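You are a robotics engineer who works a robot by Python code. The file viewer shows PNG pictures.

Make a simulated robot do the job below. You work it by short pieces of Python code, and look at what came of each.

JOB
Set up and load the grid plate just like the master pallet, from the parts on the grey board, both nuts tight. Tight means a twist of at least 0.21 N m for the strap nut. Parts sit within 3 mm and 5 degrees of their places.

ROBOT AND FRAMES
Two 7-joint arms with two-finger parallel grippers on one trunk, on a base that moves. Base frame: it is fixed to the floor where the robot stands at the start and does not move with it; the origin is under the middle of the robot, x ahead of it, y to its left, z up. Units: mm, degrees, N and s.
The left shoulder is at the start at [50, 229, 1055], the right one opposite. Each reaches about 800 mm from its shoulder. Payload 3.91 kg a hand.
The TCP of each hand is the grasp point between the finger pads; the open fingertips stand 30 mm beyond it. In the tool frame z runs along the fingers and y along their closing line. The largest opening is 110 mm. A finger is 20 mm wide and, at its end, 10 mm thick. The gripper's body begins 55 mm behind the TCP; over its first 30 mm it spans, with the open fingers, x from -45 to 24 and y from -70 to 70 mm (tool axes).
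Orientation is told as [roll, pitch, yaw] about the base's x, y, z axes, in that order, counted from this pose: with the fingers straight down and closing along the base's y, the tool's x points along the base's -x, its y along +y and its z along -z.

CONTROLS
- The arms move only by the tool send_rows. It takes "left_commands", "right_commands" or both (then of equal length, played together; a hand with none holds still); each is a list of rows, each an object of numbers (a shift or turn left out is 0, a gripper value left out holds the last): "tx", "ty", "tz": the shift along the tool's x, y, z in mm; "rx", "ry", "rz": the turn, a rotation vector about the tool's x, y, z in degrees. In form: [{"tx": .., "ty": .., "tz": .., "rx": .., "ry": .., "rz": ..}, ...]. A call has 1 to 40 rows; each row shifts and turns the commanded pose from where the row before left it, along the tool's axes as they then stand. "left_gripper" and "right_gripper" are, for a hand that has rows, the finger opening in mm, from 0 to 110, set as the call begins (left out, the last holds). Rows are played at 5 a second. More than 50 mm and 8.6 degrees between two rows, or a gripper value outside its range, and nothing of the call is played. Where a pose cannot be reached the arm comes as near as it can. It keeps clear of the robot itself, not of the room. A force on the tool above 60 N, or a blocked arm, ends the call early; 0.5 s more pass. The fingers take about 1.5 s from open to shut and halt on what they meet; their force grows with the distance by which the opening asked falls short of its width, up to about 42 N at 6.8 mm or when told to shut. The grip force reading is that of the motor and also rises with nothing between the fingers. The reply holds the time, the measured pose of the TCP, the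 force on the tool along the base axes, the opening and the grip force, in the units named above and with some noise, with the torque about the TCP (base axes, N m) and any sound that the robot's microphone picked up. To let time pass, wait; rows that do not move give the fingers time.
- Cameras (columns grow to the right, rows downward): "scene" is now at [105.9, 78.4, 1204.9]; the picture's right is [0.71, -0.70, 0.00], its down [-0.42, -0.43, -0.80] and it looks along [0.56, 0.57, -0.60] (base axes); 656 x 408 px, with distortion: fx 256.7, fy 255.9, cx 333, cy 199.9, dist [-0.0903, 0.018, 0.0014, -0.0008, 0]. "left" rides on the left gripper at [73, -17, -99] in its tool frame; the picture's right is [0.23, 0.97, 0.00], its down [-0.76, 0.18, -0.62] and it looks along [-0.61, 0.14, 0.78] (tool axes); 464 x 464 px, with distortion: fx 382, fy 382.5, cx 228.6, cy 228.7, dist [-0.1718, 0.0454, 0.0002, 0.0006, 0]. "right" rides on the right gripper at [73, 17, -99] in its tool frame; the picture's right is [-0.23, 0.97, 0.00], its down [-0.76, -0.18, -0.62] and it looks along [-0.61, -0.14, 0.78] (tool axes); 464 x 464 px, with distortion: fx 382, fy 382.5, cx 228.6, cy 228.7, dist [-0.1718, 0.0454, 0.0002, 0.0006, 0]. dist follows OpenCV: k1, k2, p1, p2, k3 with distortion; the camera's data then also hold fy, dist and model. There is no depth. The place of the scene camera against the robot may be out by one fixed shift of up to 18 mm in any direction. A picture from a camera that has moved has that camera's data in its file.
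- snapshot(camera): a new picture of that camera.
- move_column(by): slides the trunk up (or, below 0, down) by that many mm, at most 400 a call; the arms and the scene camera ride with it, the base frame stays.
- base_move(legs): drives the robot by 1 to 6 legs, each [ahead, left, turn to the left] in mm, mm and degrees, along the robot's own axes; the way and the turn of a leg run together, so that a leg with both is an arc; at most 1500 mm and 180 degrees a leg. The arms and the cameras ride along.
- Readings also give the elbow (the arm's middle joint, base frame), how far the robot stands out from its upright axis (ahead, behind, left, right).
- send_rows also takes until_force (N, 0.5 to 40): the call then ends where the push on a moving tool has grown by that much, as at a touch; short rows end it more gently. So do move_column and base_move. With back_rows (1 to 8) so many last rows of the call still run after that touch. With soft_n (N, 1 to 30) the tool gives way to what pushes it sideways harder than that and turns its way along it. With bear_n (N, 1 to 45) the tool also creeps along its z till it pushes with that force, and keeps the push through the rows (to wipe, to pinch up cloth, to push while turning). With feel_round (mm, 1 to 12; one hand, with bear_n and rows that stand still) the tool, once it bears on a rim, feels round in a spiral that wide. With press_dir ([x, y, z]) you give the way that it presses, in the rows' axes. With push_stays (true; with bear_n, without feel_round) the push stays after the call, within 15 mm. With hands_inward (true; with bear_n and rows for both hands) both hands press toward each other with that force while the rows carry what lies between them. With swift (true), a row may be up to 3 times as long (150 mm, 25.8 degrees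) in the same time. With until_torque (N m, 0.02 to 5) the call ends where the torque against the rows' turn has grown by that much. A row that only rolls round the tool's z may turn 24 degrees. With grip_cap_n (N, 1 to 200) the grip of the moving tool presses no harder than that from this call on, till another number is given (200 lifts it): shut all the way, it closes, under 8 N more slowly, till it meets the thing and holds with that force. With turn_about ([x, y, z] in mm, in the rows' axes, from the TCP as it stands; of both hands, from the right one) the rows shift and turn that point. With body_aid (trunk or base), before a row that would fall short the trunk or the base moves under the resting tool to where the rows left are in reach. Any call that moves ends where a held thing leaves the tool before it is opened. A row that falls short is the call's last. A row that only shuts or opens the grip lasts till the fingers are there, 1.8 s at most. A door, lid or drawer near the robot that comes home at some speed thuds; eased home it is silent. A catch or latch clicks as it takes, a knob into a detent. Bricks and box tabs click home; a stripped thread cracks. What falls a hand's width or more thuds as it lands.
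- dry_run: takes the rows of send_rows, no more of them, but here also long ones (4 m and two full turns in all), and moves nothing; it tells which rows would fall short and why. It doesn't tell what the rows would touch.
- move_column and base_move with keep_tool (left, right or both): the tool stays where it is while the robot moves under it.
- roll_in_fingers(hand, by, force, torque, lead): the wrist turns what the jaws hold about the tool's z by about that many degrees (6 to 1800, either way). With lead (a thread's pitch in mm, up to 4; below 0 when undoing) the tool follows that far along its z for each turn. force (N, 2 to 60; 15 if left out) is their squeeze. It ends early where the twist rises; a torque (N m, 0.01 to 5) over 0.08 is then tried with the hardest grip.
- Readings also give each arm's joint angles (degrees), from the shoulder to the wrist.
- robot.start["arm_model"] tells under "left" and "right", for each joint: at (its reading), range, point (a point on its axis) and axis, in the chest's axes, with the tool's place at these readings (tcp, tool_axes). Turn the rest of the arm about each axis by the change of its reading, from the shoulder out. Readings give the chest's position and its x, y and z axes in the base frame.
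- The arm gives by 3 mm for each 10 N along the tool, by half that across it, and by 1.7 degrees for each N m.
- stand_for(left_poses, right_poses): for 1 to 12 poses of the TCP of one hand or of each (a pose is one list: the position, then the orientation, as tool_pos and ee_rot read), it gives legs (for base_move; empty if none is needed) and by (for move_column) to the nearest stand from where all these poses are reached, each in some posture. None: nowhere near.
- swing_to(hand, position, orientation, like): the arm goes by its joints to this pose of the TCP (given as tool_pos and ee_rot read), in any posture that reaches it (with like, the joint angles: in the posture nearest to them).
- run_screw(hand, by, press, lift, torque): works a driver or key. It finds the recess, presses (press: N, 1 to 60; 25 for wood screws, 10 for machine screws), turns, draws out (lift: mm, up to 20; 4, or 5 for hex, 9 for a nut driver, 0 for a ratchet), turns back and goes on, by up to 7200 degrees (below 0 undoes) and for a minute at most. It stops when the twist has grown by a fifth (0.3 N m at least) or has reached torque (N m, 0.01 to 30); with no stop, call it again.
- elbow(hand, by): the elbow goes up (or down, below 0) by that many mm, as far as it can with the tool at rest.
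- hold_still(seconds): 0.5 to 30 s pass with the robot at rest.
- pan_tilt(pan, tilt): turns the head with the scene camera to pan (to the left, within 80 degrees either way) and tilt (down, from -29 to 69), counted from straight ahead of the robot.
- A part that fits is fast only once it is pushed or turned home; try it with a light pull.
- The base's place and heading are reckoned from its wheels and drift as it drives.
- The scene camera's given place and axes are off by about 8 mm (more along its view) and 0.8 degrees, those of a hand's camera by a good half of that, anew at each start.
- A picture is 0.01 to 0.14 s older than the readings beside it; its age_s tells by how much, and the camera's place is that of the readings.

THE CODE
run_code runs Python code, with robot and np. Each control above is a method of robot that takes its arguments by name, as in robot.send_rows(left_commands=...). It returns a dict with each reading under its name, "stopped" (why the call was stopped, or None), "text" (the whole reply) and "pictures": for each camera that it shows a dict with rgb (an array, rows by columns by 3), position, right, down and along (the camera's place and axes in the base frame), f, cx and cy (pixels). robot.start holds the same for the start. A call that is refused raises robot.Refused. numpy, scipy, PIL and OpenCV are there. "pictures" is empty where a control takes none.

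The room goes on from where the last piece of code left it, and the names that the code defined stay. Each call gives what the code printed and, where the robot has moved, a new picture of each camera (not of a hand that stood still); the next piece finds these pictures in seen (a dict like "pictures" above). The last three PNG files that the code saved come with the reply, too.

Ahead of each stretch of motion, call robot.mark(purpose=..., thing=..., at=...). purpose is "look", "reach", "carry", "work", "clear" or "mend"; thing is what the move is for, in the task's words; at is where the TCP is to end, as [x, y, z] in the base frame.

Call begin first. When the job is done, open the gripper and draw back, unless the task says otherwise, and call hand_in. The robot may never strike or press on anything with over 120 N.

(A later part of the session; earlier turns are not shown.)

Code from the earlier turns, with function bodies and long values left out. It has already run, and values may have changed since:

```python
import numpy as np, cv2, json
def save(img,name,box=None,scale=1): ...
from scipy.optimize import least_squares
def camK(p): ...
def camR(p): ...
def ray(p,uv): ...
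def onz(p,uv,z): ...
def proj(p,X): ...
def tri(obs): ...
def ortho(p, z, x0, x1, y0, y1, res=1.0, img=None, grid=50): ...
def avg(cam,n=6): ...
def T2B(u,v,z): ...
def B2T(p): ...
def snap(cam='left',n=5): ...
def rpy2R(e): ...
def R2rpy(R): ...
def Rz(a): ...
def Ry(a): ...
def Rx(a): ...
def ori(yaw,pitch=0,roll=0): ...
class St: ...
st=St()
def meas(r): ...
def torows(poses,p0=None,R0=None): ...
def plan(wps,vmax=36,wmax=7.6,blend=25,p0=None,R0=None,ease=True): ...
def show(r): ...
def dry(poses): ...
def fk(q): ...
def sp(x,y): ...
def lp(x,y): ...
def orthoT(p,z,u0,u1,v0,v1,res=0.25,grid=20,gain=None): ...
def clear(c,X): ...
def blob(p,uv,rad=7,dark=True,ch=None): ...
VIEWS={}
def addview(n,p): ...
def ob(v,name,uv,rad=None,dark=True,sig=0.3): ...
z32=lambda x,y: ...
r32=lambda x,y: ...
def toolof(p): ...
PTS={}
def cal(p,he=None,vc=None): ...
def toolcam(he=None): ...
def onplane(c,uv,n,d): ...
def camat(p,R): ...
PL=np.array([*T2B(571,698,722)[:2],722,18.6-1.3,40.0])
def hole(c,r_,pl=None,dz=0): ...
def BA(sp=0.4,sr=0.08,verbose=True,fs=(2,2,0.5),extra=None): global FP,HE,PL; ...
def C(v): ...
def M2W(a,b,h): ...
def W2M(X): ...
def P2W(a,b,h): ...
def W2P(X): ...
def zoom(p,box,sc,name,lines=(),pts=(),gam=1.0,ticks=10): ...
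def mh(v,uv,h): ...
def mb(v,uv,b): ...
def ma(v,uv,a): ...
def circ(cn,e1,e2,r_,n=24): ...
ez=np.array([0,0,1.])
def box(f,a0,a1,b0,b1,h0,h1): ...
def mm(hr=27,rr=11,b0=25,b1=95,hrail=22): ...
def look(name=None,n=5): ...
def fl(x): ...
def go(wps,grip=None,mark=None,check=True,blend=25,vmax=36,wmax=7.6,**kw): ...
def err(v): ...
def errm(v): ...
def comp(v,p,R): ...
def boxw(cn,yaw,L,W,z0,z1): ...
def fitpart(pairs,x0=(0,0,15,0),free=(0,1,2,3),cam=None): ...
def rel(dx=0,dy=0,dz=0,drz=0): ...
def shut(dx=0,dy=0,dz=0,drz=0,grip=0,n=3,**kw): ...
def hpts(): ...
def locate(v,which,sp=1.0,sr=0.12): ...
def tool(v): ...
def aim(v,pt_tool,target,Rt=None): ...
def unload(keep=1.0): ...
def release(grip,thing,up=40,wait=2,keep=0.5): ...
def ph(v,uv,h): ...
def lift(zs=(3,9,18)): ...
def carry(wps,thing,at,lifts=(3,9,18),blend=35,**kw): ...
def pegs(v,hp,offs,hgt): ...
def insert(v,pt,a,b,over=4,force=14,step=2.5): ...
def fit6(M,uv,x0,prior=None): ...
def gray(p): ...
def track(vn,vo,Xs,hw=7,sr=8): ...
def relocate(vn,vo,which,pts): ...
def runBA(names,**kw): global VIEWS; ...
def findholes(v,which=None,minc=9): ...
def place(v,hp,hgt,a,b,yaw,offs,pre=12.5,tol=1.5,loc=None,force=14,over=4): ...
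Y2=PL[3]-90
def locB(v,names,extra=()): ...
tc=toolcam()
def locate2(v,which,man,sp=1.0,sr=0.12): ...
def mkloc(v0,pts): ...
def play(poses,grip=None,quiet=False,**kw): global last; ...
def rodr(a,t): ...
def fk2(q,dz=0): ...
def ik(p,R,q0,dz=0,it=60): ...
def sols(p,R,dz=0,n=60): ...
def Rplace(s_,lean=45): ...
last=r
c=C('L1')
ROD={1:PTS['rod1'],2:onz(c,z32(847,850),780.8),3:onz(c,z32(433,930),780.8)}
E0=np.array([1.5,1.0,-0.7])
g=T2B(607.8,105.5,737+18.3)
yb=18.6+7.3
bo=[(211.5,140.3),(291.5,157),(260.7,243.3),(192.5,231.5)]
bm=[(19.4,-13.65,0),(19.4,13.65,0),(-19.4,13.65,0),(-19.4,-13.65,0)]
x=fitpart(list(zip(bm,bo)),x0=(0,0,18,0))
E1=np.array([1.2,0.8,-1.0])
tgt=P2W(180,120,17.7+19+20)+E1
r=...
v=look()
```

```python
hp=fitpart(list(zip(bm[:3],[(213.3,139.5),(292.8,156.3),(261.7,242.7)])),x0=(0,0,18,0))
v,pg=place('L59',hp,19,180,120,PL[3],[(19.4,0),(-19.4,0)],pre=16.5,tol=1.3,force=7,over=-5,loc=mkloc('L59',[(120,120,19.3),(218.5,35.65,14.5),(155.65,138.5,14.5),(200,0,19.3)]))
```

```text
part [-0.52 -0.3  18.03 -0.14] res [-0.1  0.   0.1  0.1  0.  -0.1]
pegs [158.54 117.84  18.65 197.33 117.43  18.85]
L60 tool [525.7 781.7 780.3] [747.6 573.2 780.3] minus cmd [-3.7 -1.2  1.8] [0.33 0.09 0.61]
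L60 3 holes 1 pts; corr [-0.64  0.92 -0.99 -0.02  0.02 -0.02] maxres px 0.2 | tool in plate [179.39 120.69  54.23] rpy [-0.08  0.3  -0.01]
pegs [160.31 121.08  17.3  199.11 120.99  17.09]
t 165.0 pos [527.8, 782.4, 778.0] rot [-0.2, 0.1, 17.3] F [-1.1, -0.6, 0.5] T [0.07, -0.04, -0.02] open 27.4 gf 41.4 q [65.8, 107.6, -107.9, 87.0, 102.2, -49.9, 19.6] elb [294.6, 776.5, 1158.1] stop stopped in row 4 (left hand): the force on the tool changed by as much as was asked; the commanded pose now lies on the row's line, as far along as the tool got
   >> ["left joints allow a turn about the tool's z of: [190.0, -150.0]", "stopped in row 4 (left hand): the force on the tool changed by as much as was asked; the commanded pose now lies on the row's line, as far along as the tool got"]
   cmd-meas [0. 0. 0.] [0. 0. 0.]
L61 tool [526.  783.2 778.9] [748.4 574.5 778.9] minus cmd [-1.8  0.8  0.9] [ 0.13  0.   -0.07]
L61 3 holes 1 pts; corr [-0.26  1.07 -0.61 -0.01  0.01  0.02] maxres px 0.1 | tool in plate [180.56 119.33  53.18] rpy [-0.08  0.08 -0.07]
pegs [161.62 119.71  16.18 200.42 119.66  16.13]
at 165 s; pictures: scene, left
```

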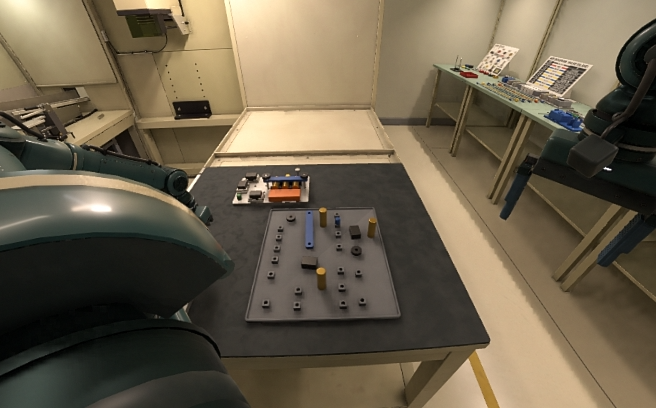

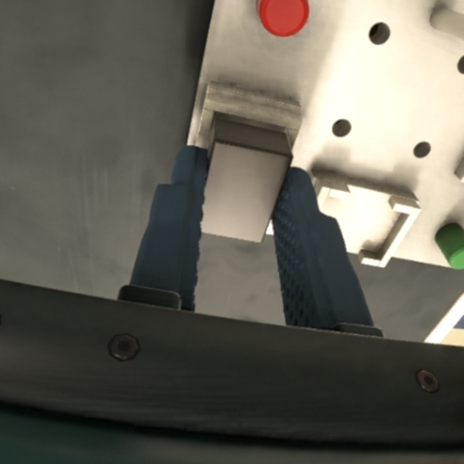

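```python
t,R=tool('L61')
zoom(C('L61'),(185,75,315,175),9,'a.png',gam=0.7,lines=box(P2W,159.55,200.45,105.3,134.7,0,14.5)[1:2]+box(P2W,155.65,204.35,101.5,138.5,0,14.5)[1:2]+[[t+R@(Rz(hp[3])@(np.array(m)+[0,0,19])+hp[:3]) for m in bm+bm[:1]]])
```

```text
at 165 s; pictures: a.png
```

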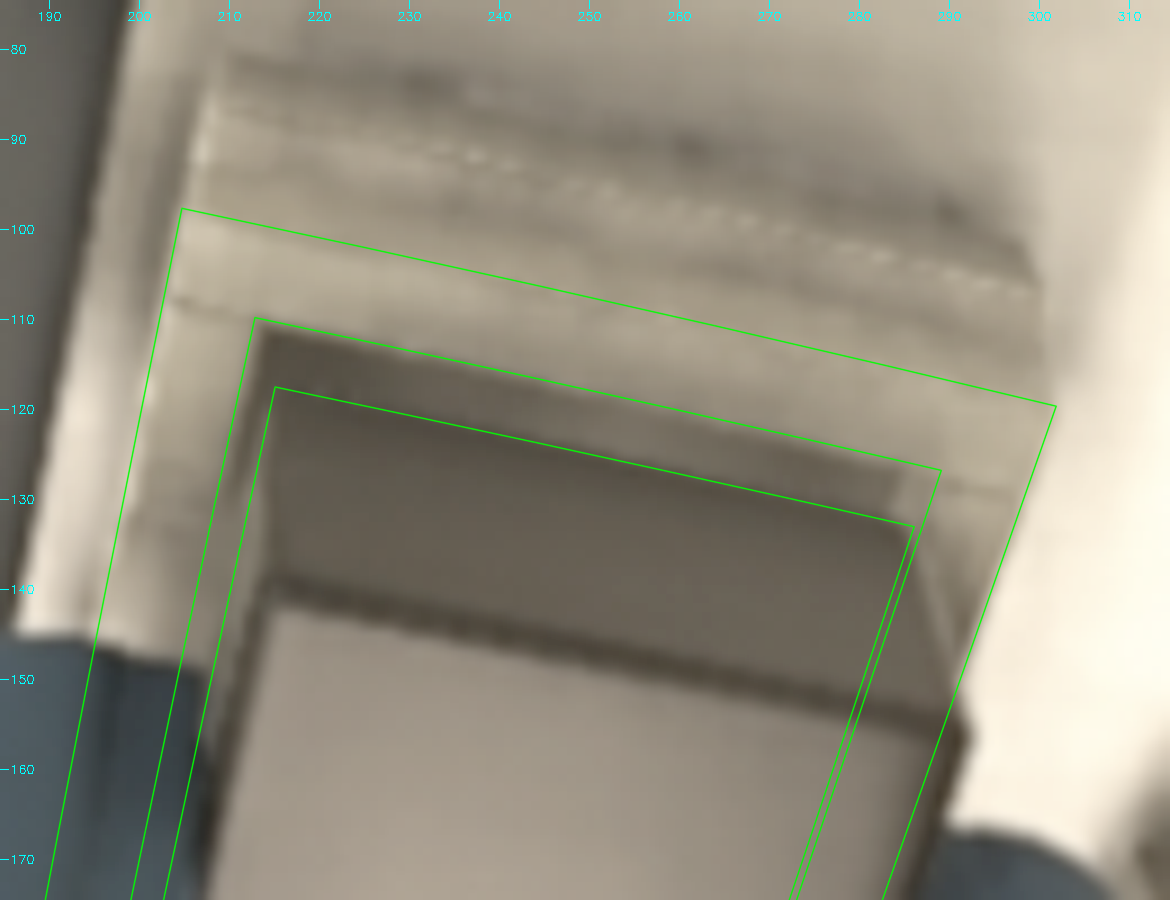

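```python
locN3=mkloc('L59',[(120,120,19.3),(218.5,35.65,14.5),(155.65,138.5,14.5),(200,0,19.3)])
pt=np.array([hp[0],hp[1],hp[2]+19])
def nudge(v,pt,a,b,h,loc,gain=1.0):
    q=aim(v,pt,P2W(a,b,h)); q=(st.p+(q[0]-st.p)*[gain,gain,1],st.R)
    play([q,q],quiet=True); v=look(); loc(v); t,R=tool(v); e=W2P(t+R@pt); print('point',e); return v,e
v,e=nudge('L61',pt,180,120,16,locN3)
if np.abs(e[:2]-[180,120]).max()<0.75:
    p0=st.p.copy(); r=play([(p0+[0,0,-z],st.R) for z in np.arange(2,13,2)],until_force=7)
    v=look(); locN3(v); t,R=tool(v); print(W2P(t+R@pt))
```

```text
L62 tool [526.  783.1 778.8] [748.3 574.4 778.8] minus cmd [-0.9  1.3  1. ] [ 0.15 -0.   -0.06]
L62 3 holes 1 pts; corr [-0.25  1.13 -0.52 -0.01  0.01  0.03] maxres px 0.1 | tool in plate [180.57 119.34  53.19] rpy [-0.06  0.07 -0.06]
point [181.04 119.68  16.15]
at 166 s; pictures: scene
```

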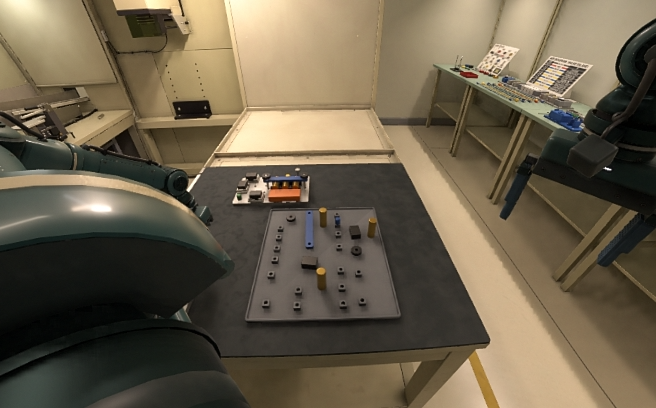

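```python
show(last)
v,e=nudge('L62',pt,180.2,120,17.8,locN3)
if np.abs(e[:2]-[180,120]).max()<0.75:
    p0=st.p.copy(); r=play([(p0+[0,0,-z],st.R) for z in np.arange(2,15,2)],until_force=7)
    v=look(); locN3(v); t,R=tool(v); print(W2P(t+R@pt))
```

```text
t 165.5 pos [527.8, 782.4, 778.0] rot [-0.2, 0.1, 17.3] F [-0.5, -0.6, 0.4] T [0.04, 0.0, -0.01] open 27.4 gf 42.0 q [65.8, 107.6, -107.9, 87.0, 102.1, -49.9, 19.7] elb [294.6, 776.5, 1158.1] stop None
   >> ["left joints allow a turn about the tool's z of: [190.0, -150.0]"]
L63 tool [524.6 784.3 779. ] [747.4 576.  779. ] minus cmd [-1.5  3.  -0.5] [ 0.09  0.03 -0.01]
L63 3 holes 1 pts; corr [-0.08 -0.2  -0.42 -0.02  0.02 -0.03] maxres px 0.1 | tool in plate [179.36 119.16  53.51] rpy [-0.13  0.13 -0.07]
point [179.79 119.54  16.48]
t 168.0 pos [526.4, 783.7, 772.0] rot [-0.1, 0.1, 17.3] F [-0.5, 0.7, 0.0] T [0.04, -0.02, 0.03] open 27.4 gf 41.6 q [65.4, 106.8, -108.9, 86.6, 102.6, -48.5, 19.7] elb [298.7, 772.7, 1153.7] stop stopped in row 7 (left hand): the force on the tool changed by as much as was asked; the commanded pose now lies on the row's line, as far along as the tool got
   >> ["left joints allow a turn about the tool's z of: [190.0, -150.0]", "stopped in row 7 (left hand): the force on the tool changed by as much as was asked; the commanded pose now lies on the row's line, as far along as the tool got"]
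   cmd-meas [0. 0. 0.] [0. 0. 0.]
L64 tool [525.7 782.6 771.3] [747.9 574.  771.3] minus cmd [-0.7 -1.1 -0.7] [ 0.02 -0.05  0.01]
L64 3 holes 1 pts; corr [-0.57  0.72 -0.07 -0.01  0.03 -0.03] maxres px 0.1 | tool in plate [179.66 120.1   46.13] rpy [-0.09  0.08 -0.05]
[180.13 120.46   9.1 ]
at 168 s; pictures: scene, left
```

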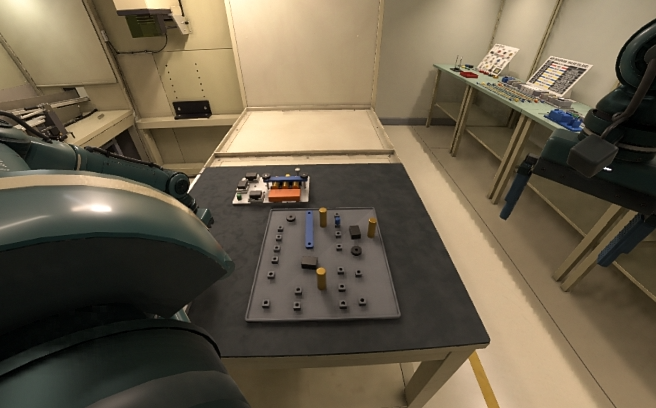

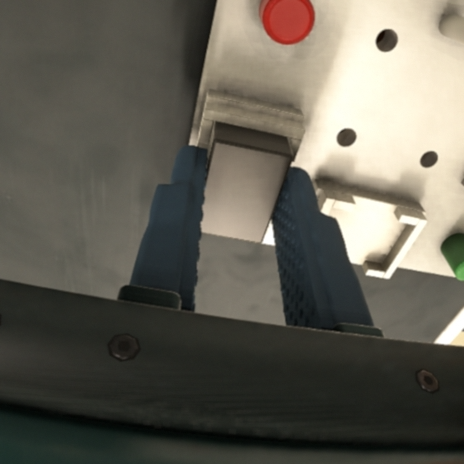

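```python
r=release(39,'black block',up=35)
v=look(); locate(v,None)
zoom(C(v),(150,60,350,240),4,'b.png',lines=box(P2W,160.6,199.4,106.35,133.65,0,27.7)[1:2])
E0=np.array([1.5,0.8,-0.5])
g=T2B(712.5,274.8,737+18.3); yb=-81.2
r=go([(st.p+[0,0,32],st.R),(g+E0+[0,0,80],ori(yb)),(g+E0+[0,0,22],ori(yb)),(g+E0,ori(yb))],grip=40,blend=25,mark=('reach','black block',g))
v=look()
zoom(C(v),(170,110,330,270),7,'a.png',gam=0.7)
```

```text
t 169.9 pos [526.0, 781.3, 805.6] rot [-0.1, 0.1, 16.6] F [-0.4, -0.9, -0.2] T [-0.01, -0.01, 0.02] open 39.4 gf 0.2 q [65.0, 111.0, -102.6, 90.1, 100.8, -54.4, 20.0] elb [280.4, 781.1, 1168.5] stop None
   >> ["left joints allow a turn about the tool's z of: [190.0, -150.0]"]
   cmd-meas [0.4 2.4 1.4] [-0.   0.   0.7]
L65 tool [525.9 781.3 807.8] [747.6 572.7 807.8] minus cmd [-0.5 -2.4  0.8] [ 0.1   0.   -0.55]
L65 4 holes; corr [-1.17  1.75 -1.07 -0.    0.01  0.01] maxres px 0.1 | tool in plate [179.18 120.21  81.63] rpy [ 0.    0.08 -0.56]
t 173.8 pos [588.0, 486.5, 752.4] rot [-0.3, -0.1, -81.8] F [-0.5, -1.1, 0.3] T [-0.01, 0.04, -0.03] open 39.4 gf 0.0 q [56.7, 75.6, -87.1, 99.9, 76.0, -62.7, -25.4] elb [428.2, 694.1, 1083.8] stop None
   >> ["left joints allow a turn about the tool's z of: [140.0, -190.0]"]
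   cmd-meas [1.1 2.  2.4] [ 0.14 -0.28  0.6 ]
L66 tool [587.6 485.7 754. ] [711.8 272.9 754. ] minus cmd [-1.6 -2.8 -0.8] [-0.25 -0.01 -0.42]
at 174 s; pictures: scene, left, b.png, a.png
```

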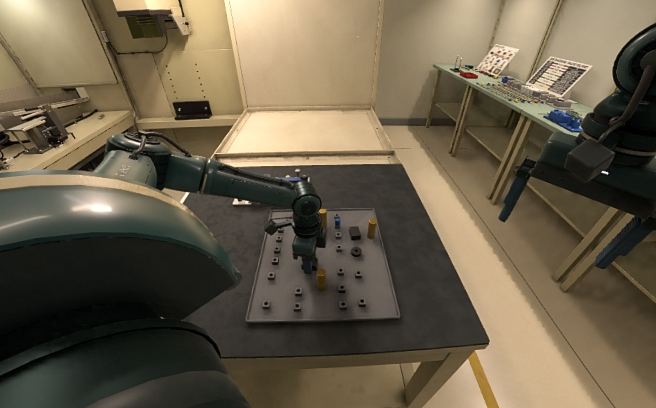

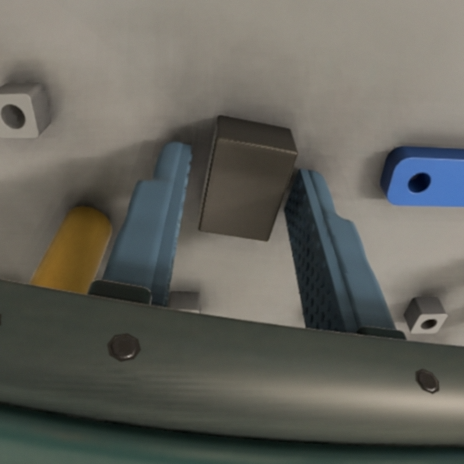

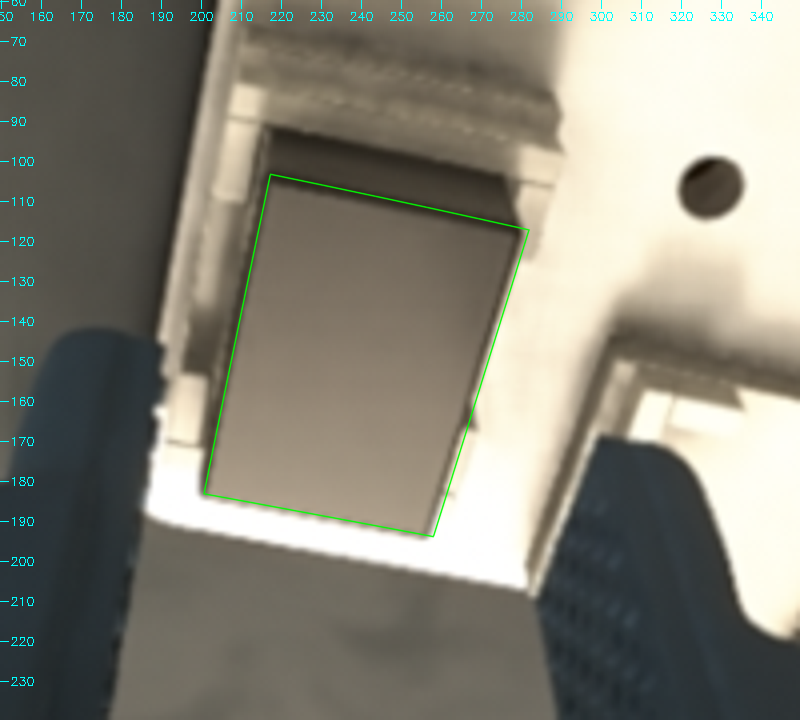

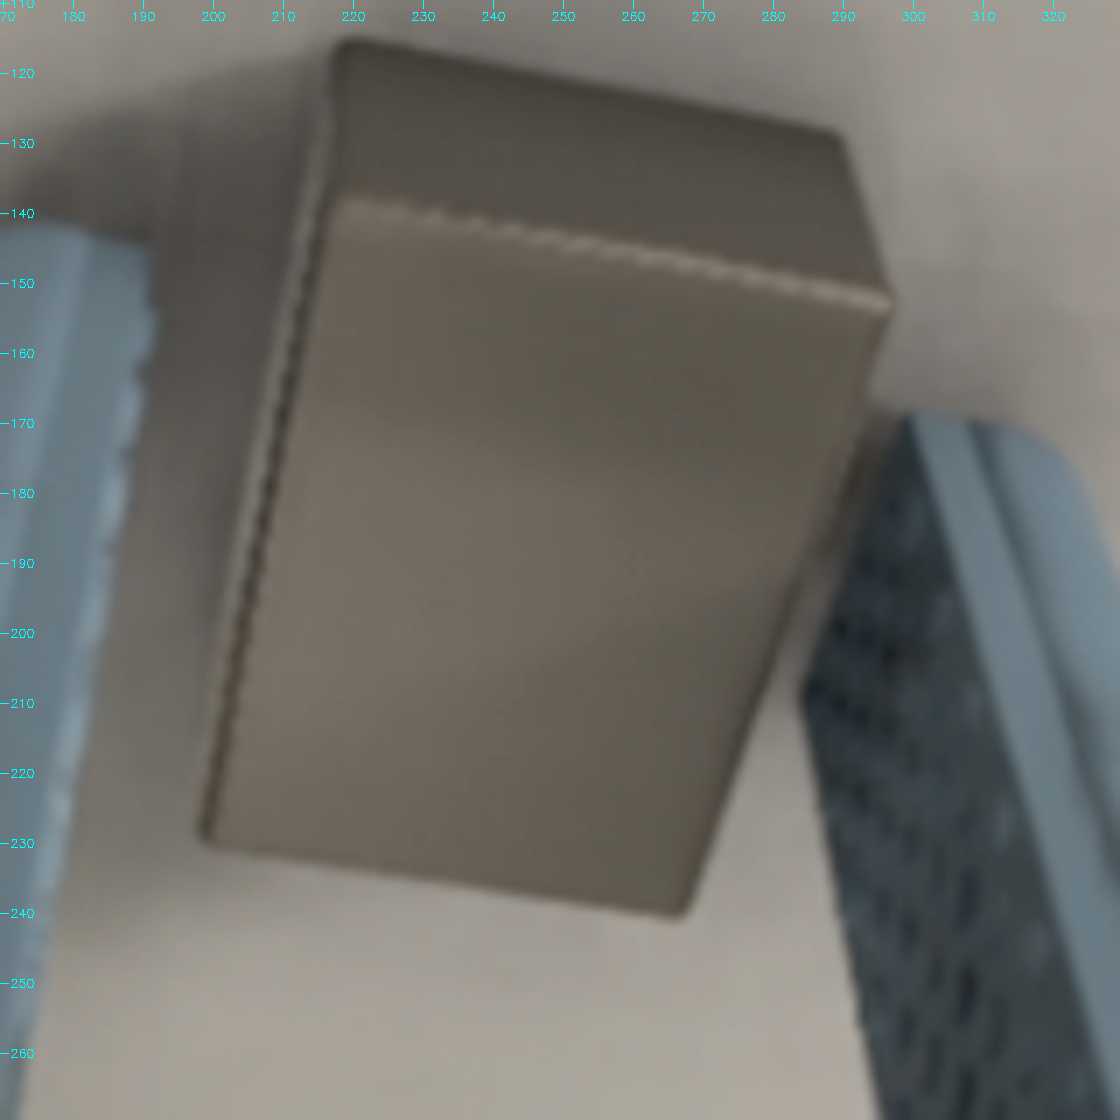

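```python
x=fitpart(list(zip(bm,[(216,137.3),(297.3,152.5),(267.3,241.3),(198,230.3)])),x0=(0,0,18,0))
r=shut(dx=x[0],dy=x[1],dz=x[2]-17.7,drz=x[3])
assert 24<r['left_opening']<29
E1=np.array([2.0,1.0,-0.5])
tgt=P2W(200,60,17.7+20.3+20)+E1
r=carry([(np.r_[st.p[:2],825],st.R),(np.r_[tgt[:2],825],ori(Y2+0.5)),(tgt,ori(Y2+0.5))],'black block',P2W(200,60,45),lifts=(5,16),blend=22)
v=look(); locate(v,None)
zoom(C(v),(170,90,330,270),6.5,'a.png',gam=0.8,lines=box(P2W,185.3,214.7,39.55,80.45,0,14.5)[1:2])
```

```text
part [ 1.43  0.8  16.66 -1.6 ] res [-0.1 -0.   0.1  0.2  0.2 -0.2 -0.1 -0.1]
t 174.5 pos [588.3, 489.8, 754.1] rot [-0.2, -0.2, -80.0] F [-0.5, 0.0, 0.4] T [-0.01, -0.02, -0.02] open 27.3 gf 41.8 q [56.6, 75.9, -86.9, 99.9, 76.2, -62.7, -24.2] elb [426.8, 698.1, 1084.7] stop None
   >> ["left joints allow a turn about the tool's z of: [140.0, -190.0]"]
   cmd-meas [1.4 0.2 1.7] [ 0.23 -0.16  0.4 ]
t 178.1 pos [529.7, 846.3, 778.7] rot [0.1, 0.0, -72.7] F [-0.2, 0.0, -2.4] T [0.01, -0.02, -0.01] open 27.3 gf 41.7 q [58.8, 104.9, -107.3, 73.0, 117.0, -48.5, -87.4] elb [310.3, 769.2, 1158.3] stop None
   >> ["left joints allow a turn about the tool's z of: [80.0, -270.0]"]
   cmd-meas [-1.   1.4  3.9] [-0.03  0.1   0.53]
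L67 tool [529.5 848.2 780.5] [772.4 635.  780.5] minus cmd [ 0.9  0.5 -2.2] [ 0.01 -0.25 -0.39]
L67 4 holes; corr [-1.5  -0.55 -0.05 -0.01 -0.    0.04] maxres px 0.175 | tool in plate [201.57  59.54  55.3 ] rpy [  0.25  -0.07 -89.84]
at 178 s; pictures: scene, left, a.png
```

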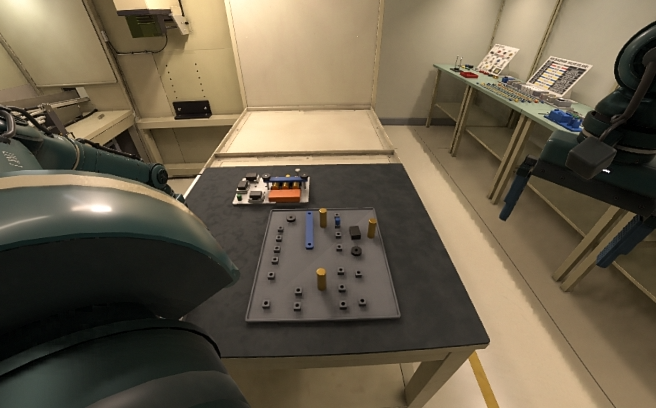

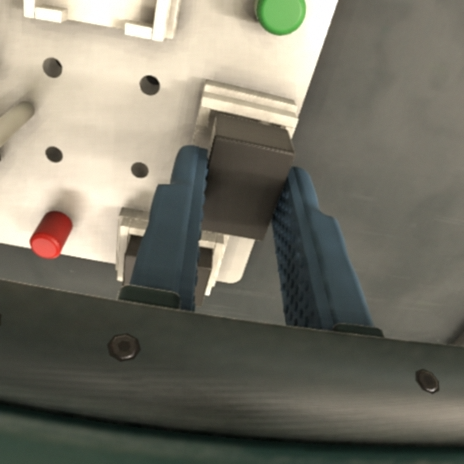

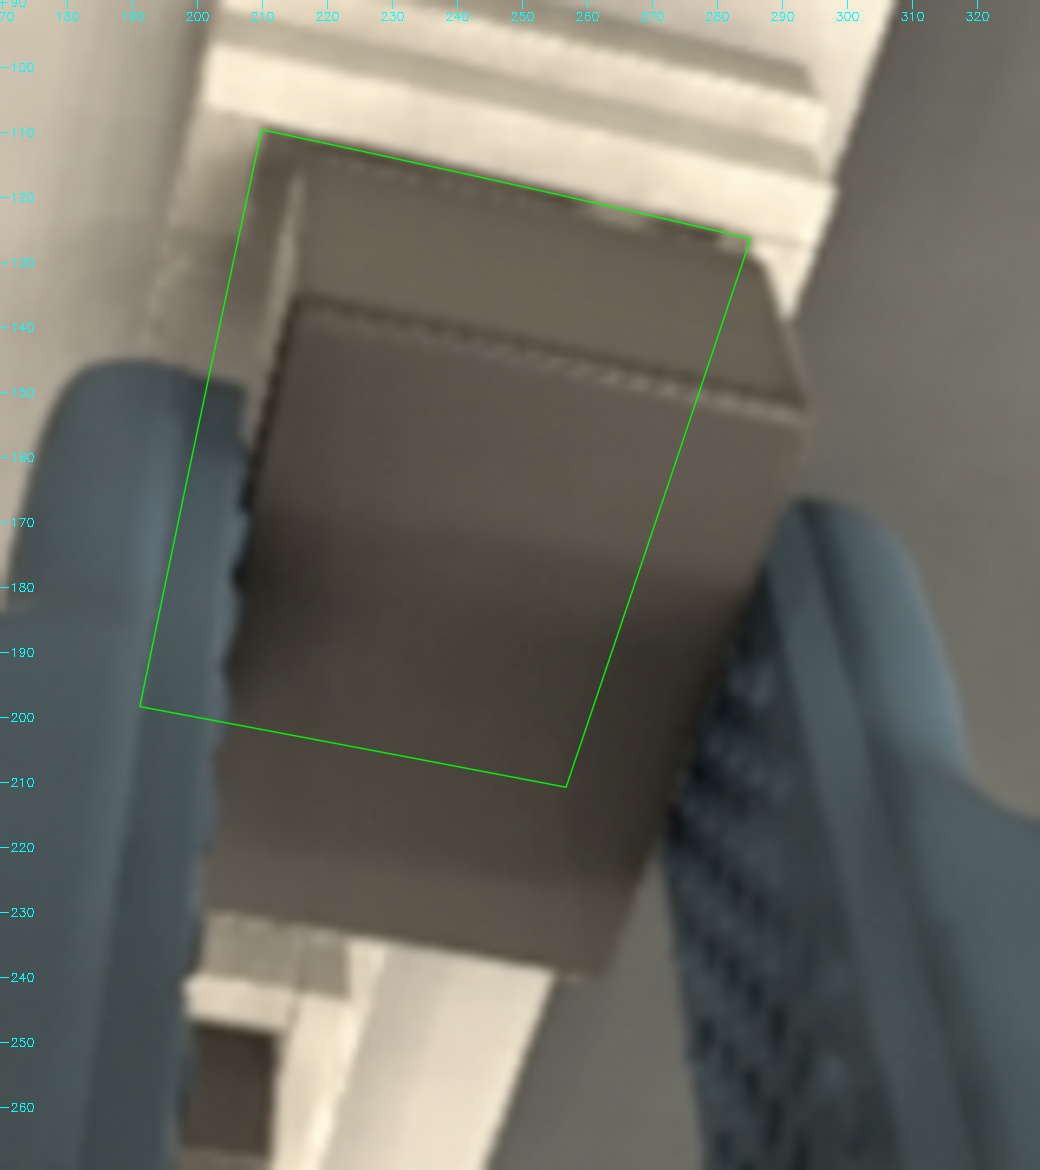

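```python
hp=fitpart(list(zip(bm[:3],[(214.7,135.7),(294.3,152.8),(262,240.3)])),x0=(0,0,18,0))
def settle(v,pt,a,b,h,loc,tol=0.7,n=3,Rt=None):
    t,R=tool(v); e=W2P(t+R@pt); print('point',e)
    for k in range(n):
        if np.abs(e[:2]-[a,b]).max()<tol: break
        q=aim(v,pt,P2W(a,b,h),Rt if k==0 else None); play([q,q],quiet=True); v=look(); loc(v); t,R=tool(v); e=W2P(t+R@pt); print('point',e)
    return v,e
def down(dist,force=7,step=2):
    p0=st.p.copy(); return play([(p0+[0,0,-z],st.R) for z in np.linspace(0,dist,int(np.ceil(dist/step))+1)[1:]],until_force=force)
pt=np.array([hp[0],hp[1],hp[2]+20.3])
loc=mkloc('L67',[(120,120,19.3),(164.35,18.5,14.5),(218.5,35.65,14.5),(181.5,35.65,14.5)])
v,e=settle('L67',pt,200,60,16.3,loc)
if np.abs(e[:2]-[200,60]).max()<0.75:
    r=down(e[2]-7.5+4)
    v=look(); loc(v); t,R=tool(v); print(W2P(t+R@pt))
```

```text
part [ 0.83 -0.32 18.08  0.29] res [-0.2 -0.2  0.1  0.4  0.1 -0.2]
point [201.41  58.75  16.92]
L68 tool [528.  844.6 779.9] [769.8 632.1 779.9] minus cmd [ 0.3 -1.5 -2.1] [ 0.11 -0.24 -0.39]
L68 4 holes 4 pts; corr [-1.11  0.14  0.15 -0.02  0.    0.08] maxres px 0.5 | tool in plate [199.64  61.9   54.98] rpy [  0.25   0.01 -89.81]
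point [199.48  61.07  16.6 ]
L69 tool [526.8 845.1 779.9] [768.8 632.9 779.9] minus cmd [-1.  -2.2 -1.8] [ 0.03 -0.09 -0.4 ]
L69 4 holes 4 pts; corr [-0.2   0.74 -0.51  0.01 -0.08 -0.  ] maxres px 1.1 | tool in plate [199.69  60.82  54.31] rpy [  0.17  -0.01 -89.9 ]
point [199.48  60.    15.92]
t 181.4 pos [528.8, 846.4, 770.4] rot [0.0, -0.1, -72.7] F [0.2, 0.5, -0.3] T [-0.05, 0.02, 0.03] open 27.3 gf 42.2 q [58.8, 103.7, -109.1, 72.2, 118.6, -47.0, -88.3] elb [316.0, 766.3, 1156.8] stop stopped in row 7 (left hand): the force on the tool changed by as much as was asked; the commanded pose now lies on the row's line, as far along as the tool got
   >> ["left joints allow a turn about the tool's z of: [80.0, -270.0]", "stopped in row 7 (left hand): the force on the tool changed by as much as was asked; the commanded pose now lies on the row's line, as far along as the tool got"]
   cmd-meas [0. 0. 0.] [0. 0. 0.]
L70 tool [527.3 845.9 771.4] [769.6 633.6 771.4] minus cmd [-1.5 -0.5  1. ] [-0.02 -0.05  0.11]
L70 4 holes 4 pts; corr [-0.42  0.45 -0.14  0.08 -0.03  0.04] maxres px 0.8 | tool in plate [200.09  60.36  46.13] rpy [  0.09  -0.07 -89.89]
[199.83  59.58   7.75]
at 181 s; pictures: scene, left
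```

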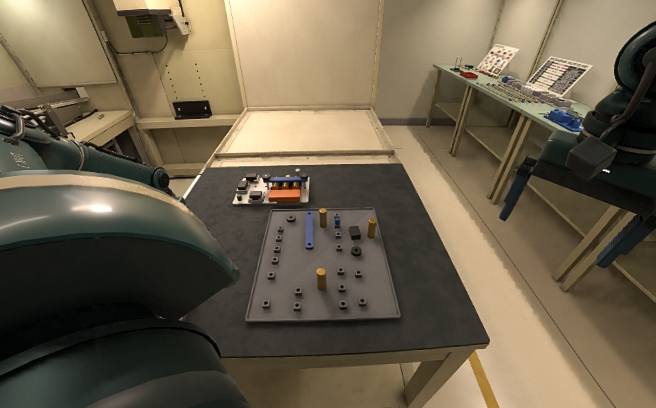

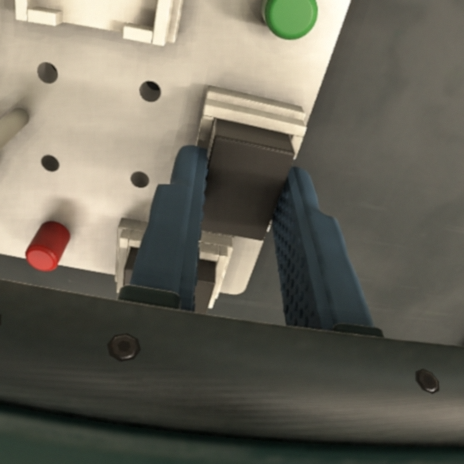

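```python
r=release(40,'black block',up=35)
v=look(); locate(v,None)
zoom(C(v),(150,60,350,240),4,'b.png',lines=box(P2W,186.35,213.65,40.6,79.4,0,27.7)[1:2])
ROD[2]=T2B(866,238.6,780.8)
def Rpick(az): return ori(18.6+az,-45)
def rodgrip(k,az,d):
    R=Rpick(az); G=np.r_[ROD[k][:2],748.5]; return G-(29.3-d)*R[:,2],R
for k in(1,2,3):
    for az in(-75,-60,-45,-30,-15):
        p,R=rodgrip(k,az,5); S_=[s_ for s_ in sols(p,R,79,24) if s_[1][2]<0 and s_[1][1]>20]
        print(k,az,[(round(m),q.round().astype(int).tolist(),e.round().astype(int).tolist()) for m,q,e in S_[:2]])
```

```text
t 183.3 pos [525.3, 847.8, 804.2] rot [0.0, -0.1, -72.7] F [0.3, -0.8, 0.3] T [-0.02, -0.05, -0.01] open 40.3 gf 0.0 q [58.2, 108.3, -103.1, 75.8, 114.8, -51.8, -86.3] elb [296.0, 775.6, 1173.9] stop None
   >> ["left joints allow a turn about the tool's z of: [80.0, -270.0]"]
   cmd-meas [ 3.5 -1.4  1.2] [0. 0. 0.]
L71 tool [526.3 847.5 803.8] [769.1 635.3 803.8] minus cmd [-2.5  1.1 -1.6] [-0.12 -0.04  0.12]
L71 3 holes; corr [-1.41  0.48  0.09  0.01  0.02  0.02] maxres px 0.1 | tool in plate [198.66  58.29  78.78] rpy [ -0.02  -0.21 -89.88]
1 -75 [(25, [6, 92, -61, 119, -38, -11, 105], [589, 586, 1126]), (23, [-43, 95, -15, 119, 129, 14, -58], [601, 570, 1140])]
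1 -60 [(19, [69, 89, -126, 125, -24, -29, 101], [592, 582, 1116]), (19, [5, 89, -62, 125, -23, -28, 99], [589, 585, 1113])]
1 -45 [(15, [14, 84, -70, 129, -16, -46, 101], [591, 578, 1088]), (15, [-1, 84, -55, 129, -15, -46, 99], [586, 583, 1083])]
1 -30 [(13, [49, 78, -107, 131, -11, -66, 113], [614, 541, 1075]), (0, [85, 70, -147, 131, -11, -68, 126], [642, 494, 1107])]
1 -15 [(14, [-12, 58, -33, 130, -10, -79, 92], [529, 574, 963]), (14, [27, 70, -79, 130, -4, -81, 113], [602, 534, 1026])]
2 -75 [(55, [11, 64, -21, 68, 109, -43, -62], [585, 536, 996]), (54, [9, 62, -17, 68, -74, 44, 118], [582, 535, 989])]
2 -60 [(65, [6, 69, -26, 79, 95, -26, -31], [584, 555, 1017]), (26, [77, 76, -121, 79, -10, 8, 98], [630, 521, 1104])]
2 -45 [(57, [16, 74, -44, 87, 50, -19, 31], [597, 554, 1045]), (57, [37, 78, -72, 87, 42, -15, 46], [611, 544, 1070])]
2 -30 [(52, [0, 59, -14, 92, 29, -41, 42], [558, 548, 969]), (52, [1, 62, -18, 92, 28, -39, 46], [566, 550, 982])]
2 -15 [(23, [81, 69, -124, 93, 18, -43, 109], [645, 486, 1104]), (1, [89, 67, -136, 93, -163, 41, -66], [650, 473, 1118])]
3 -75 [(68, [26, 54, -36, 76, 82, -37, -32], [599, 475, 969]), (33, [75, 61, -114, 76, -41, 11, 125], [653, 445, 1084])]
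3 -60 [(60, [16, 45, -20, 84, 51, -43, -4], [566, 470, 925]), (60, [19, 49, -27, 84, 52, -39, 0], [579, 477, 942])]
3 -45 [(55, [47, 60, -74, 89, 27, -34, 60], [630, 466, 1022]), (55, [14, 39, -16, 89, 27, -49, 19], [545, 455, 901])]
3 -30 [(54, [33, 52, -52, 90, 17, -53, 66], [606, 454, 969]), (0, [95, 44, -147, 90, 18, -38, 124], [662, 353, 1139])]
3 -15 [(47, [19, 29, -21, 88, -2, -68, 54], [531, 401, 881])]
at 183 s; pictures: scene, left, b.png
```

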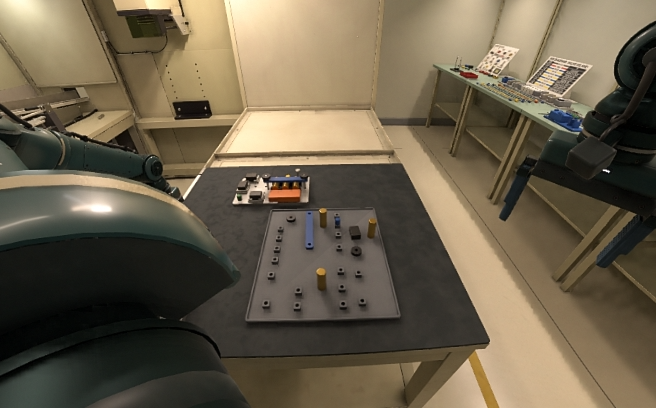

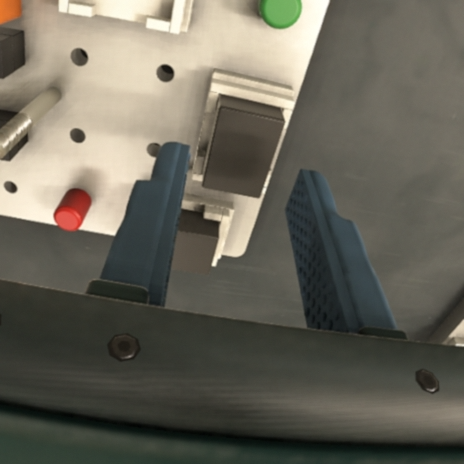

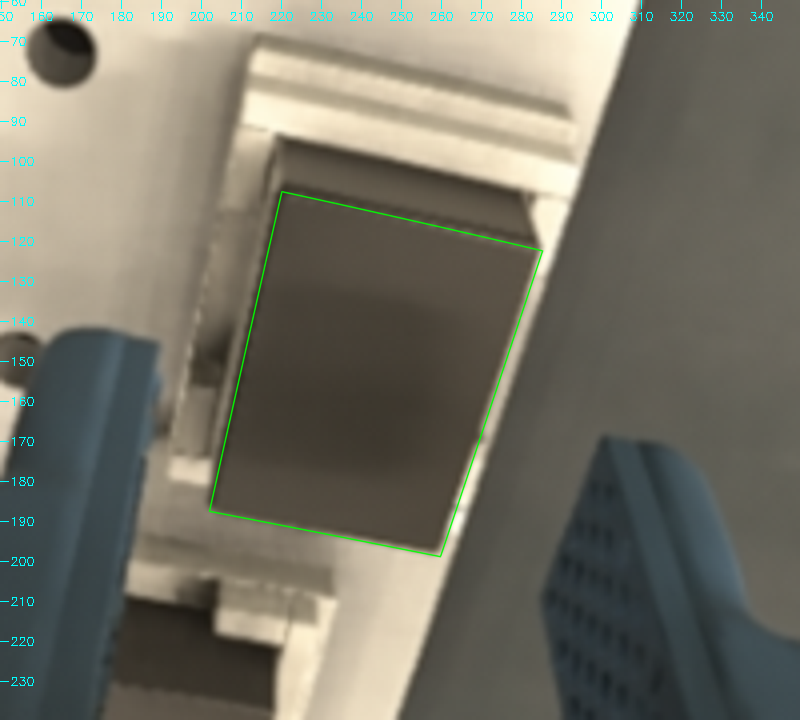

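```python
def follow(P,q0,dz=79,bias=None):
    q=np.array(q0,float); out=[]
    for p,R in P:
        q,ok=ik(p,R,q,dz); out.append(np.r_[q,ok])
    return np.array(out)
q0=last['left_joint angles']
def rodplace(a,d,h=26,b=57):
    R=Rplace(1); return P2W(a,b,h)-(29.3-d)*R[:,2],R
for k in(1,2,3):
    for az in(-75,-90,-105,-120):
        p,R=rodgrip(k,az,5)
        P=plan([(st.p+[0,0,35],st.R),(p+[0,0,70],R),(p,R)])
        Q=follow(P,q0); pp,Rp=rodplace(40,5)
        P2=plan([(p+[0,0,75],R),(pp+[0,0,75],Rp),(pp,Rp)],p0=p,R0=R); Q2=follow(P2,Q[-1,:7])
        print(k,az,Q[-1].round(),'max j6',Q[:,5].max().round(),Q[:,7].min(),'|',Q2[-1].round(),Q2[:,5].max().round(),Q2[:,7].min(),dry(P)[:60])
```

```text
1 -75 [  94.   92. -147.  119.  -25.   -9.   91.    1.] max j6 -9.0 1.0 | [-14. 105. -60. 116.  55. -63.   0.   1.] -8.0 1.0 every row is in reach
1 -90 [  75.   91. -125.  112.  158.   -8. -100.    1.] max j6 -8.0 1.0 | [  35.  103. -101.  116.   51.  -72.   -7.    1.] -10.0 1.0 every row is in reach
1 -105 [  66.   88. -113.  104.  152.  -24. -103.    1.] max j6 -24.0 1.0 | [  42.  103. -107.  116.   50.  -74.   -8.    1.] -26.0 1.0 every row is in reach
1 -120 [  62.   84. -106.   96.  147.  -40. -107.    1.] max j6 -40.0 1.0 | [  46.  103. -110.  116.   49.  -74.   -9.    1.] -41.0 1.0 every row is in reach
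2 -75 [ 55.  75. -92.  68. 156. -29. -85.   1.] max j6 -29.0 1.0 | [  52.  104. -115.  116.   49.  -76.  -10.    1.] -29.0 1.0 every row is in reach
2 -90 [ 56.  69. -91.  53. 158. -48. -98.   1.] max j6 -48.0 1.0 | [  53.  104. -116.  116.   49.  -76.  -10.    1.] -48.0 1.0 every row is in reach
2 -105 [  57.   57.  -87.   30.  153.  -70. -110.    1.] max j6 -55.0 1.0 | [  55.  104. -117.  116.   48.  -76.  -11.    1.] -61.0 1.0 every row is in reach
2 -120 [  53.   51.  -56.   22.  121.  -88. -115.    0.] max j6 -55.0 0.0 | [ 170.  -23.  -20.    2.   89. -112. -172.    0.] -93.0 0.0 left hand would fall short: row 13, 14, 15 (row 13: joint 4 
3 -75 [ 55.  63. -84.  76. 107. -19. -35.   1.] max j6 -19.0 1.0 | [  52.  104. -115.  116.   49.  -76.  -10.    1.] -21.0 1.0 every row is in reach
3 -90 [ 55.  59. -81.  65. 131. -35. -71.   1.] max j6 -35.0 1.0 | [  56.  104. -118.  116.   48.  -76.  -11.    1.] -35.0 1.0 every row is in reach
3 -105 [ 58.  52. -80.  48. 137. -53. -90.   1.] max j6 -53.0 1.0 | [  57.  105. -119.  116.   48.  -77.  -11.    1.] -53.0 1.0 every row is in reach
3 -120 [  62.   37.  -79.   18.  136.  -77. -109.    1.] max j6 -55.0 1.0 | [  58.  105. -119.  116.   48.  -77.  -11.    1.] -65.0 1.0 every row is in reach
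at 183 s; pictures: scene
```

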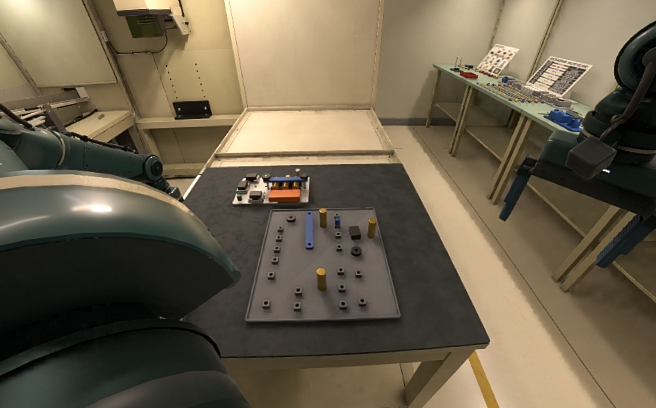

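```python
p,R=rodgrip(1,-110,5); E0=np.array([1.3,1.0,0])
r=go([(st.p+[0,0,40],st.R),(p+E0+[0,0,80],R),(p+E0+[0,0,25],R),(p+E0,R)],grip=42,blend=25,mark=('reach','brass rod',p))
v=look()
def cyl(c0,c1,rad=11):
    ax=(c1-c0)/np.linalg.norm(c1-c0); e1=np.cross(ax,[0.3,0.5,0.8]); e1/=np.linalg.norm(e1); e2=np.cross(ax,e1)
    return [circ(c0,e1,e2,rad,36),circ(c1,e1,e2,rad,36)]
zoom(C(v),(140,60,350,330),4.5,'a.png',gam=0.8,lines=cyl(np.r_[ROD[1][:2],717.5],ROD[1]))
```

```text
t 187.1 pos [535.2, 454.0, 766.1] rot [-0.4, -45.2, -90.9] F [-0.2, -1.0, 0.0] T [-0.03, 0.02, -0.01] open 42.1 gf 0.0 q [60.2, 87.2, -106.1, 101.4, 150.5, -30.2, -104.2] elb [384.8, 733.4, 1111.5] stop None
   >> ["left joints allow a turn about the tool's z of: [60.0, -280.0]"]
   cmd-meas [ 0.4 -0.7 -0.4] [ 0.19 -0.29 -0.22]
L72 tool [535.1 454.2 767.2] [652.1 259.8 767.2] minus cmd [-0.5  0.9  1.5] [-0.3   0.37  0.29]
at 187 s; pictures: scene, left, a.png
```

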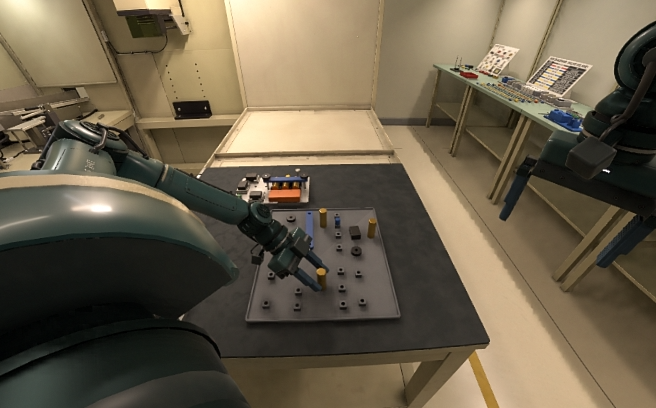

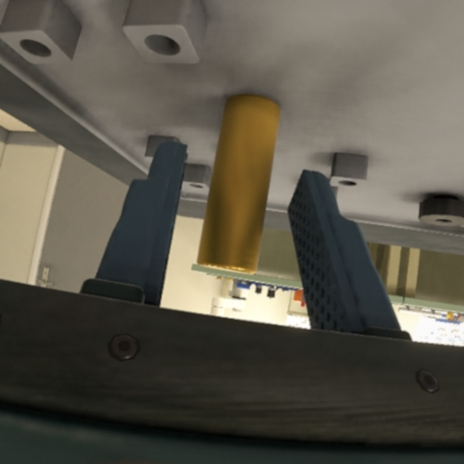

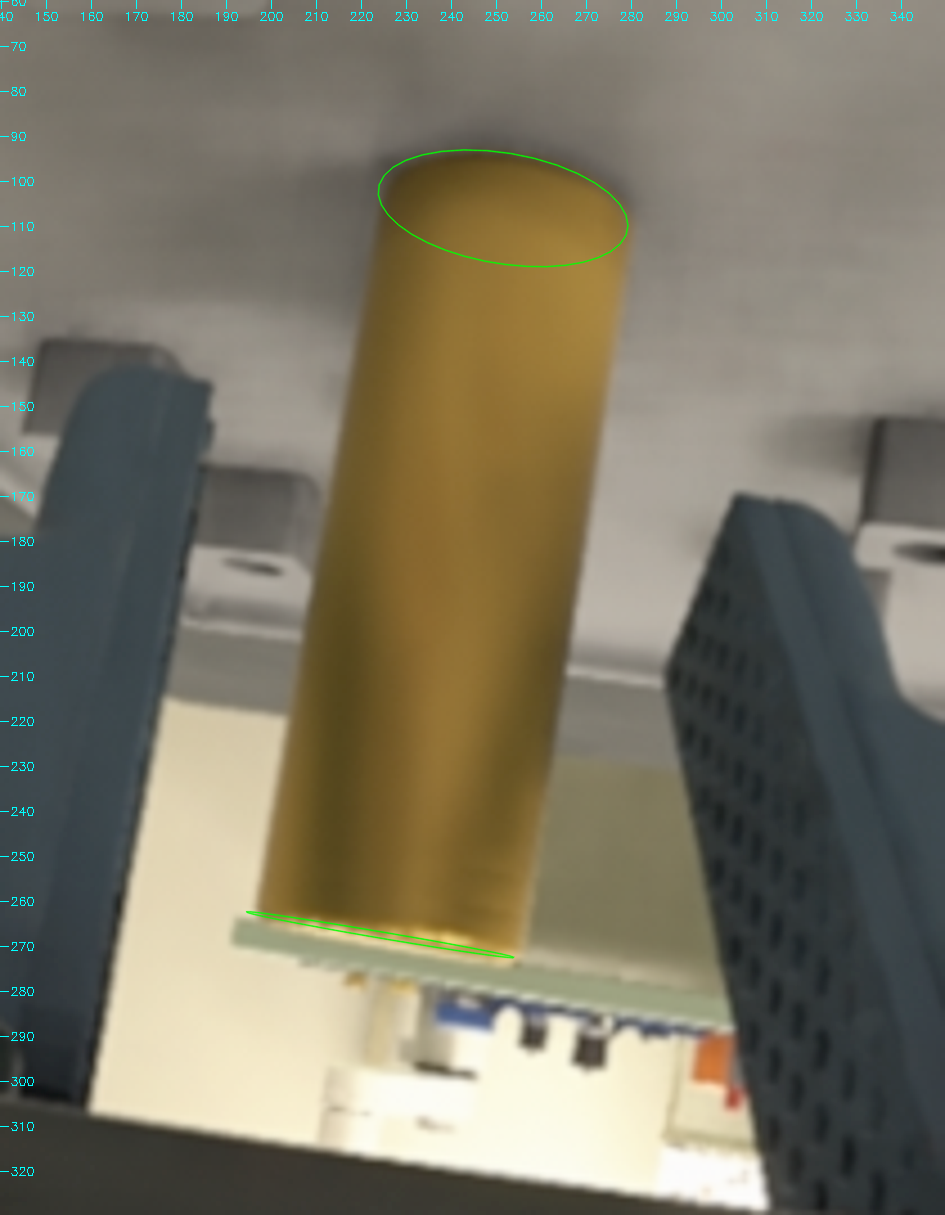

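```python
def rodin(v,k,uv0,uv1):
    t,R=tool(v); c=C(v); X0=np.r_[ROD[k][:2],717.5]
    f=lambda x:np.r_[proj(c,X0+x)-uv0,proj(c,ROD[k]+x)-uv1,x/[1.2,1.2,1.0]]
    o=least_squares(f,np.zeros(3)); c0=R.T@(X0+o.x-t); c1=R.T@(ROD[k]+o.x-t)
    G=c0+(c1-c0)*c0[0]/(c0[0]-c1[0]); print('shift',o.x,o.fun[:4],'c0',c0,'c1',c1,'G',G,'from bottom',np.linalg.norm(G-c0)); return c0,c1,G
c0,c1,G=rodin('L72',1,(252.3,106.7),(226.5,268.5))
def rodshut(G,c0,d):
    up=st.R.T@ez; Gw=c0+31*up   # wanted grip point on the rod
    D=Gw-np.array([0,0,29.3-d]); print('D',D); return shut(*D,n=4)
r=rodshut(G,c0,5)
assert 19<r['left_opening']<24
pp,Rp=rodplace(40,5,h=26+16,b=61); E1=np.array([1.5,0.8,0])
r=carry([(st.p+[0,0,80],st.R),(pp+E1+[0,0,55],Rp),(pp+E1,Rp)],'brass rod',rodplace(40,5)[0],lifts=(4,14),blend=25)
v=look(); locate(v,None)
save(VIEWS[v]['rgb'],'a.png',(0,0,464,345),3)
```

```text
shift [0.66 0.4  0.19] [ 0.61  0.31 -0.74 -0.37] c0 [22.06  0.1  48.09] c1 [-22.96  -0.3    3.55] G [ 0.   -0.1  26.26] from bottom 31.030267343256746
D [0.14 0.1  1.87]
t 188.0 pos [535.5, 452.0, 765.3] rot [-0.3, -45.1, -91.0] F [-0.2, 1.1, 1.0] T [0.01, 0.02, -0.01] open 21.0 gf 41.7 q [60.1, 87.1, -106.1, 101.5, 150.4, -29.7, -104.2] elb [387.6, 732.6, 1110.7] stop None
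   >> ["left joints allow a turn about the tool's z of: [70.0, -280.0]"]
   cmd-meas [ 0.2  0.1 -1. ] [ 0.1  -0.21 -0.19]
t 192.3 pos [379.7, 783.1, 784.1] rot [-0.3, 44.8, -72.9] F [-0.2, -0.1, -1.9] T [-0.06, -0.01, 0.04] open 21.0 gf 42.3 q [39.5, 105.5, -102.2, 118.1, 51.2, -74.8, -9.9] elb [320.8, 764.5, 1180.2] stop None
   >> ["left joints allow a turn about the tool's z of: [160.0, -190.0]"]
   cmd-meas [ 1.1 -0.6  0.2] [ 0.25 -0.14  0.02]
L73 tool [378.2 783.7 784.7] [608.4 622.1 784.7] minus cmd [-2.6  1.2  0.4] [-0.08  0.07 -0.02]
L73 3 holes; corr [ 0.46  0.24 -0.56 -0.03  0.03  0.05] maxres px 0.175 | tool in plate [40.06 75.86 59.01] rpy [ -0.18  44.92 -90.09]
at 192 s; pictures: scene, left, a.png
```

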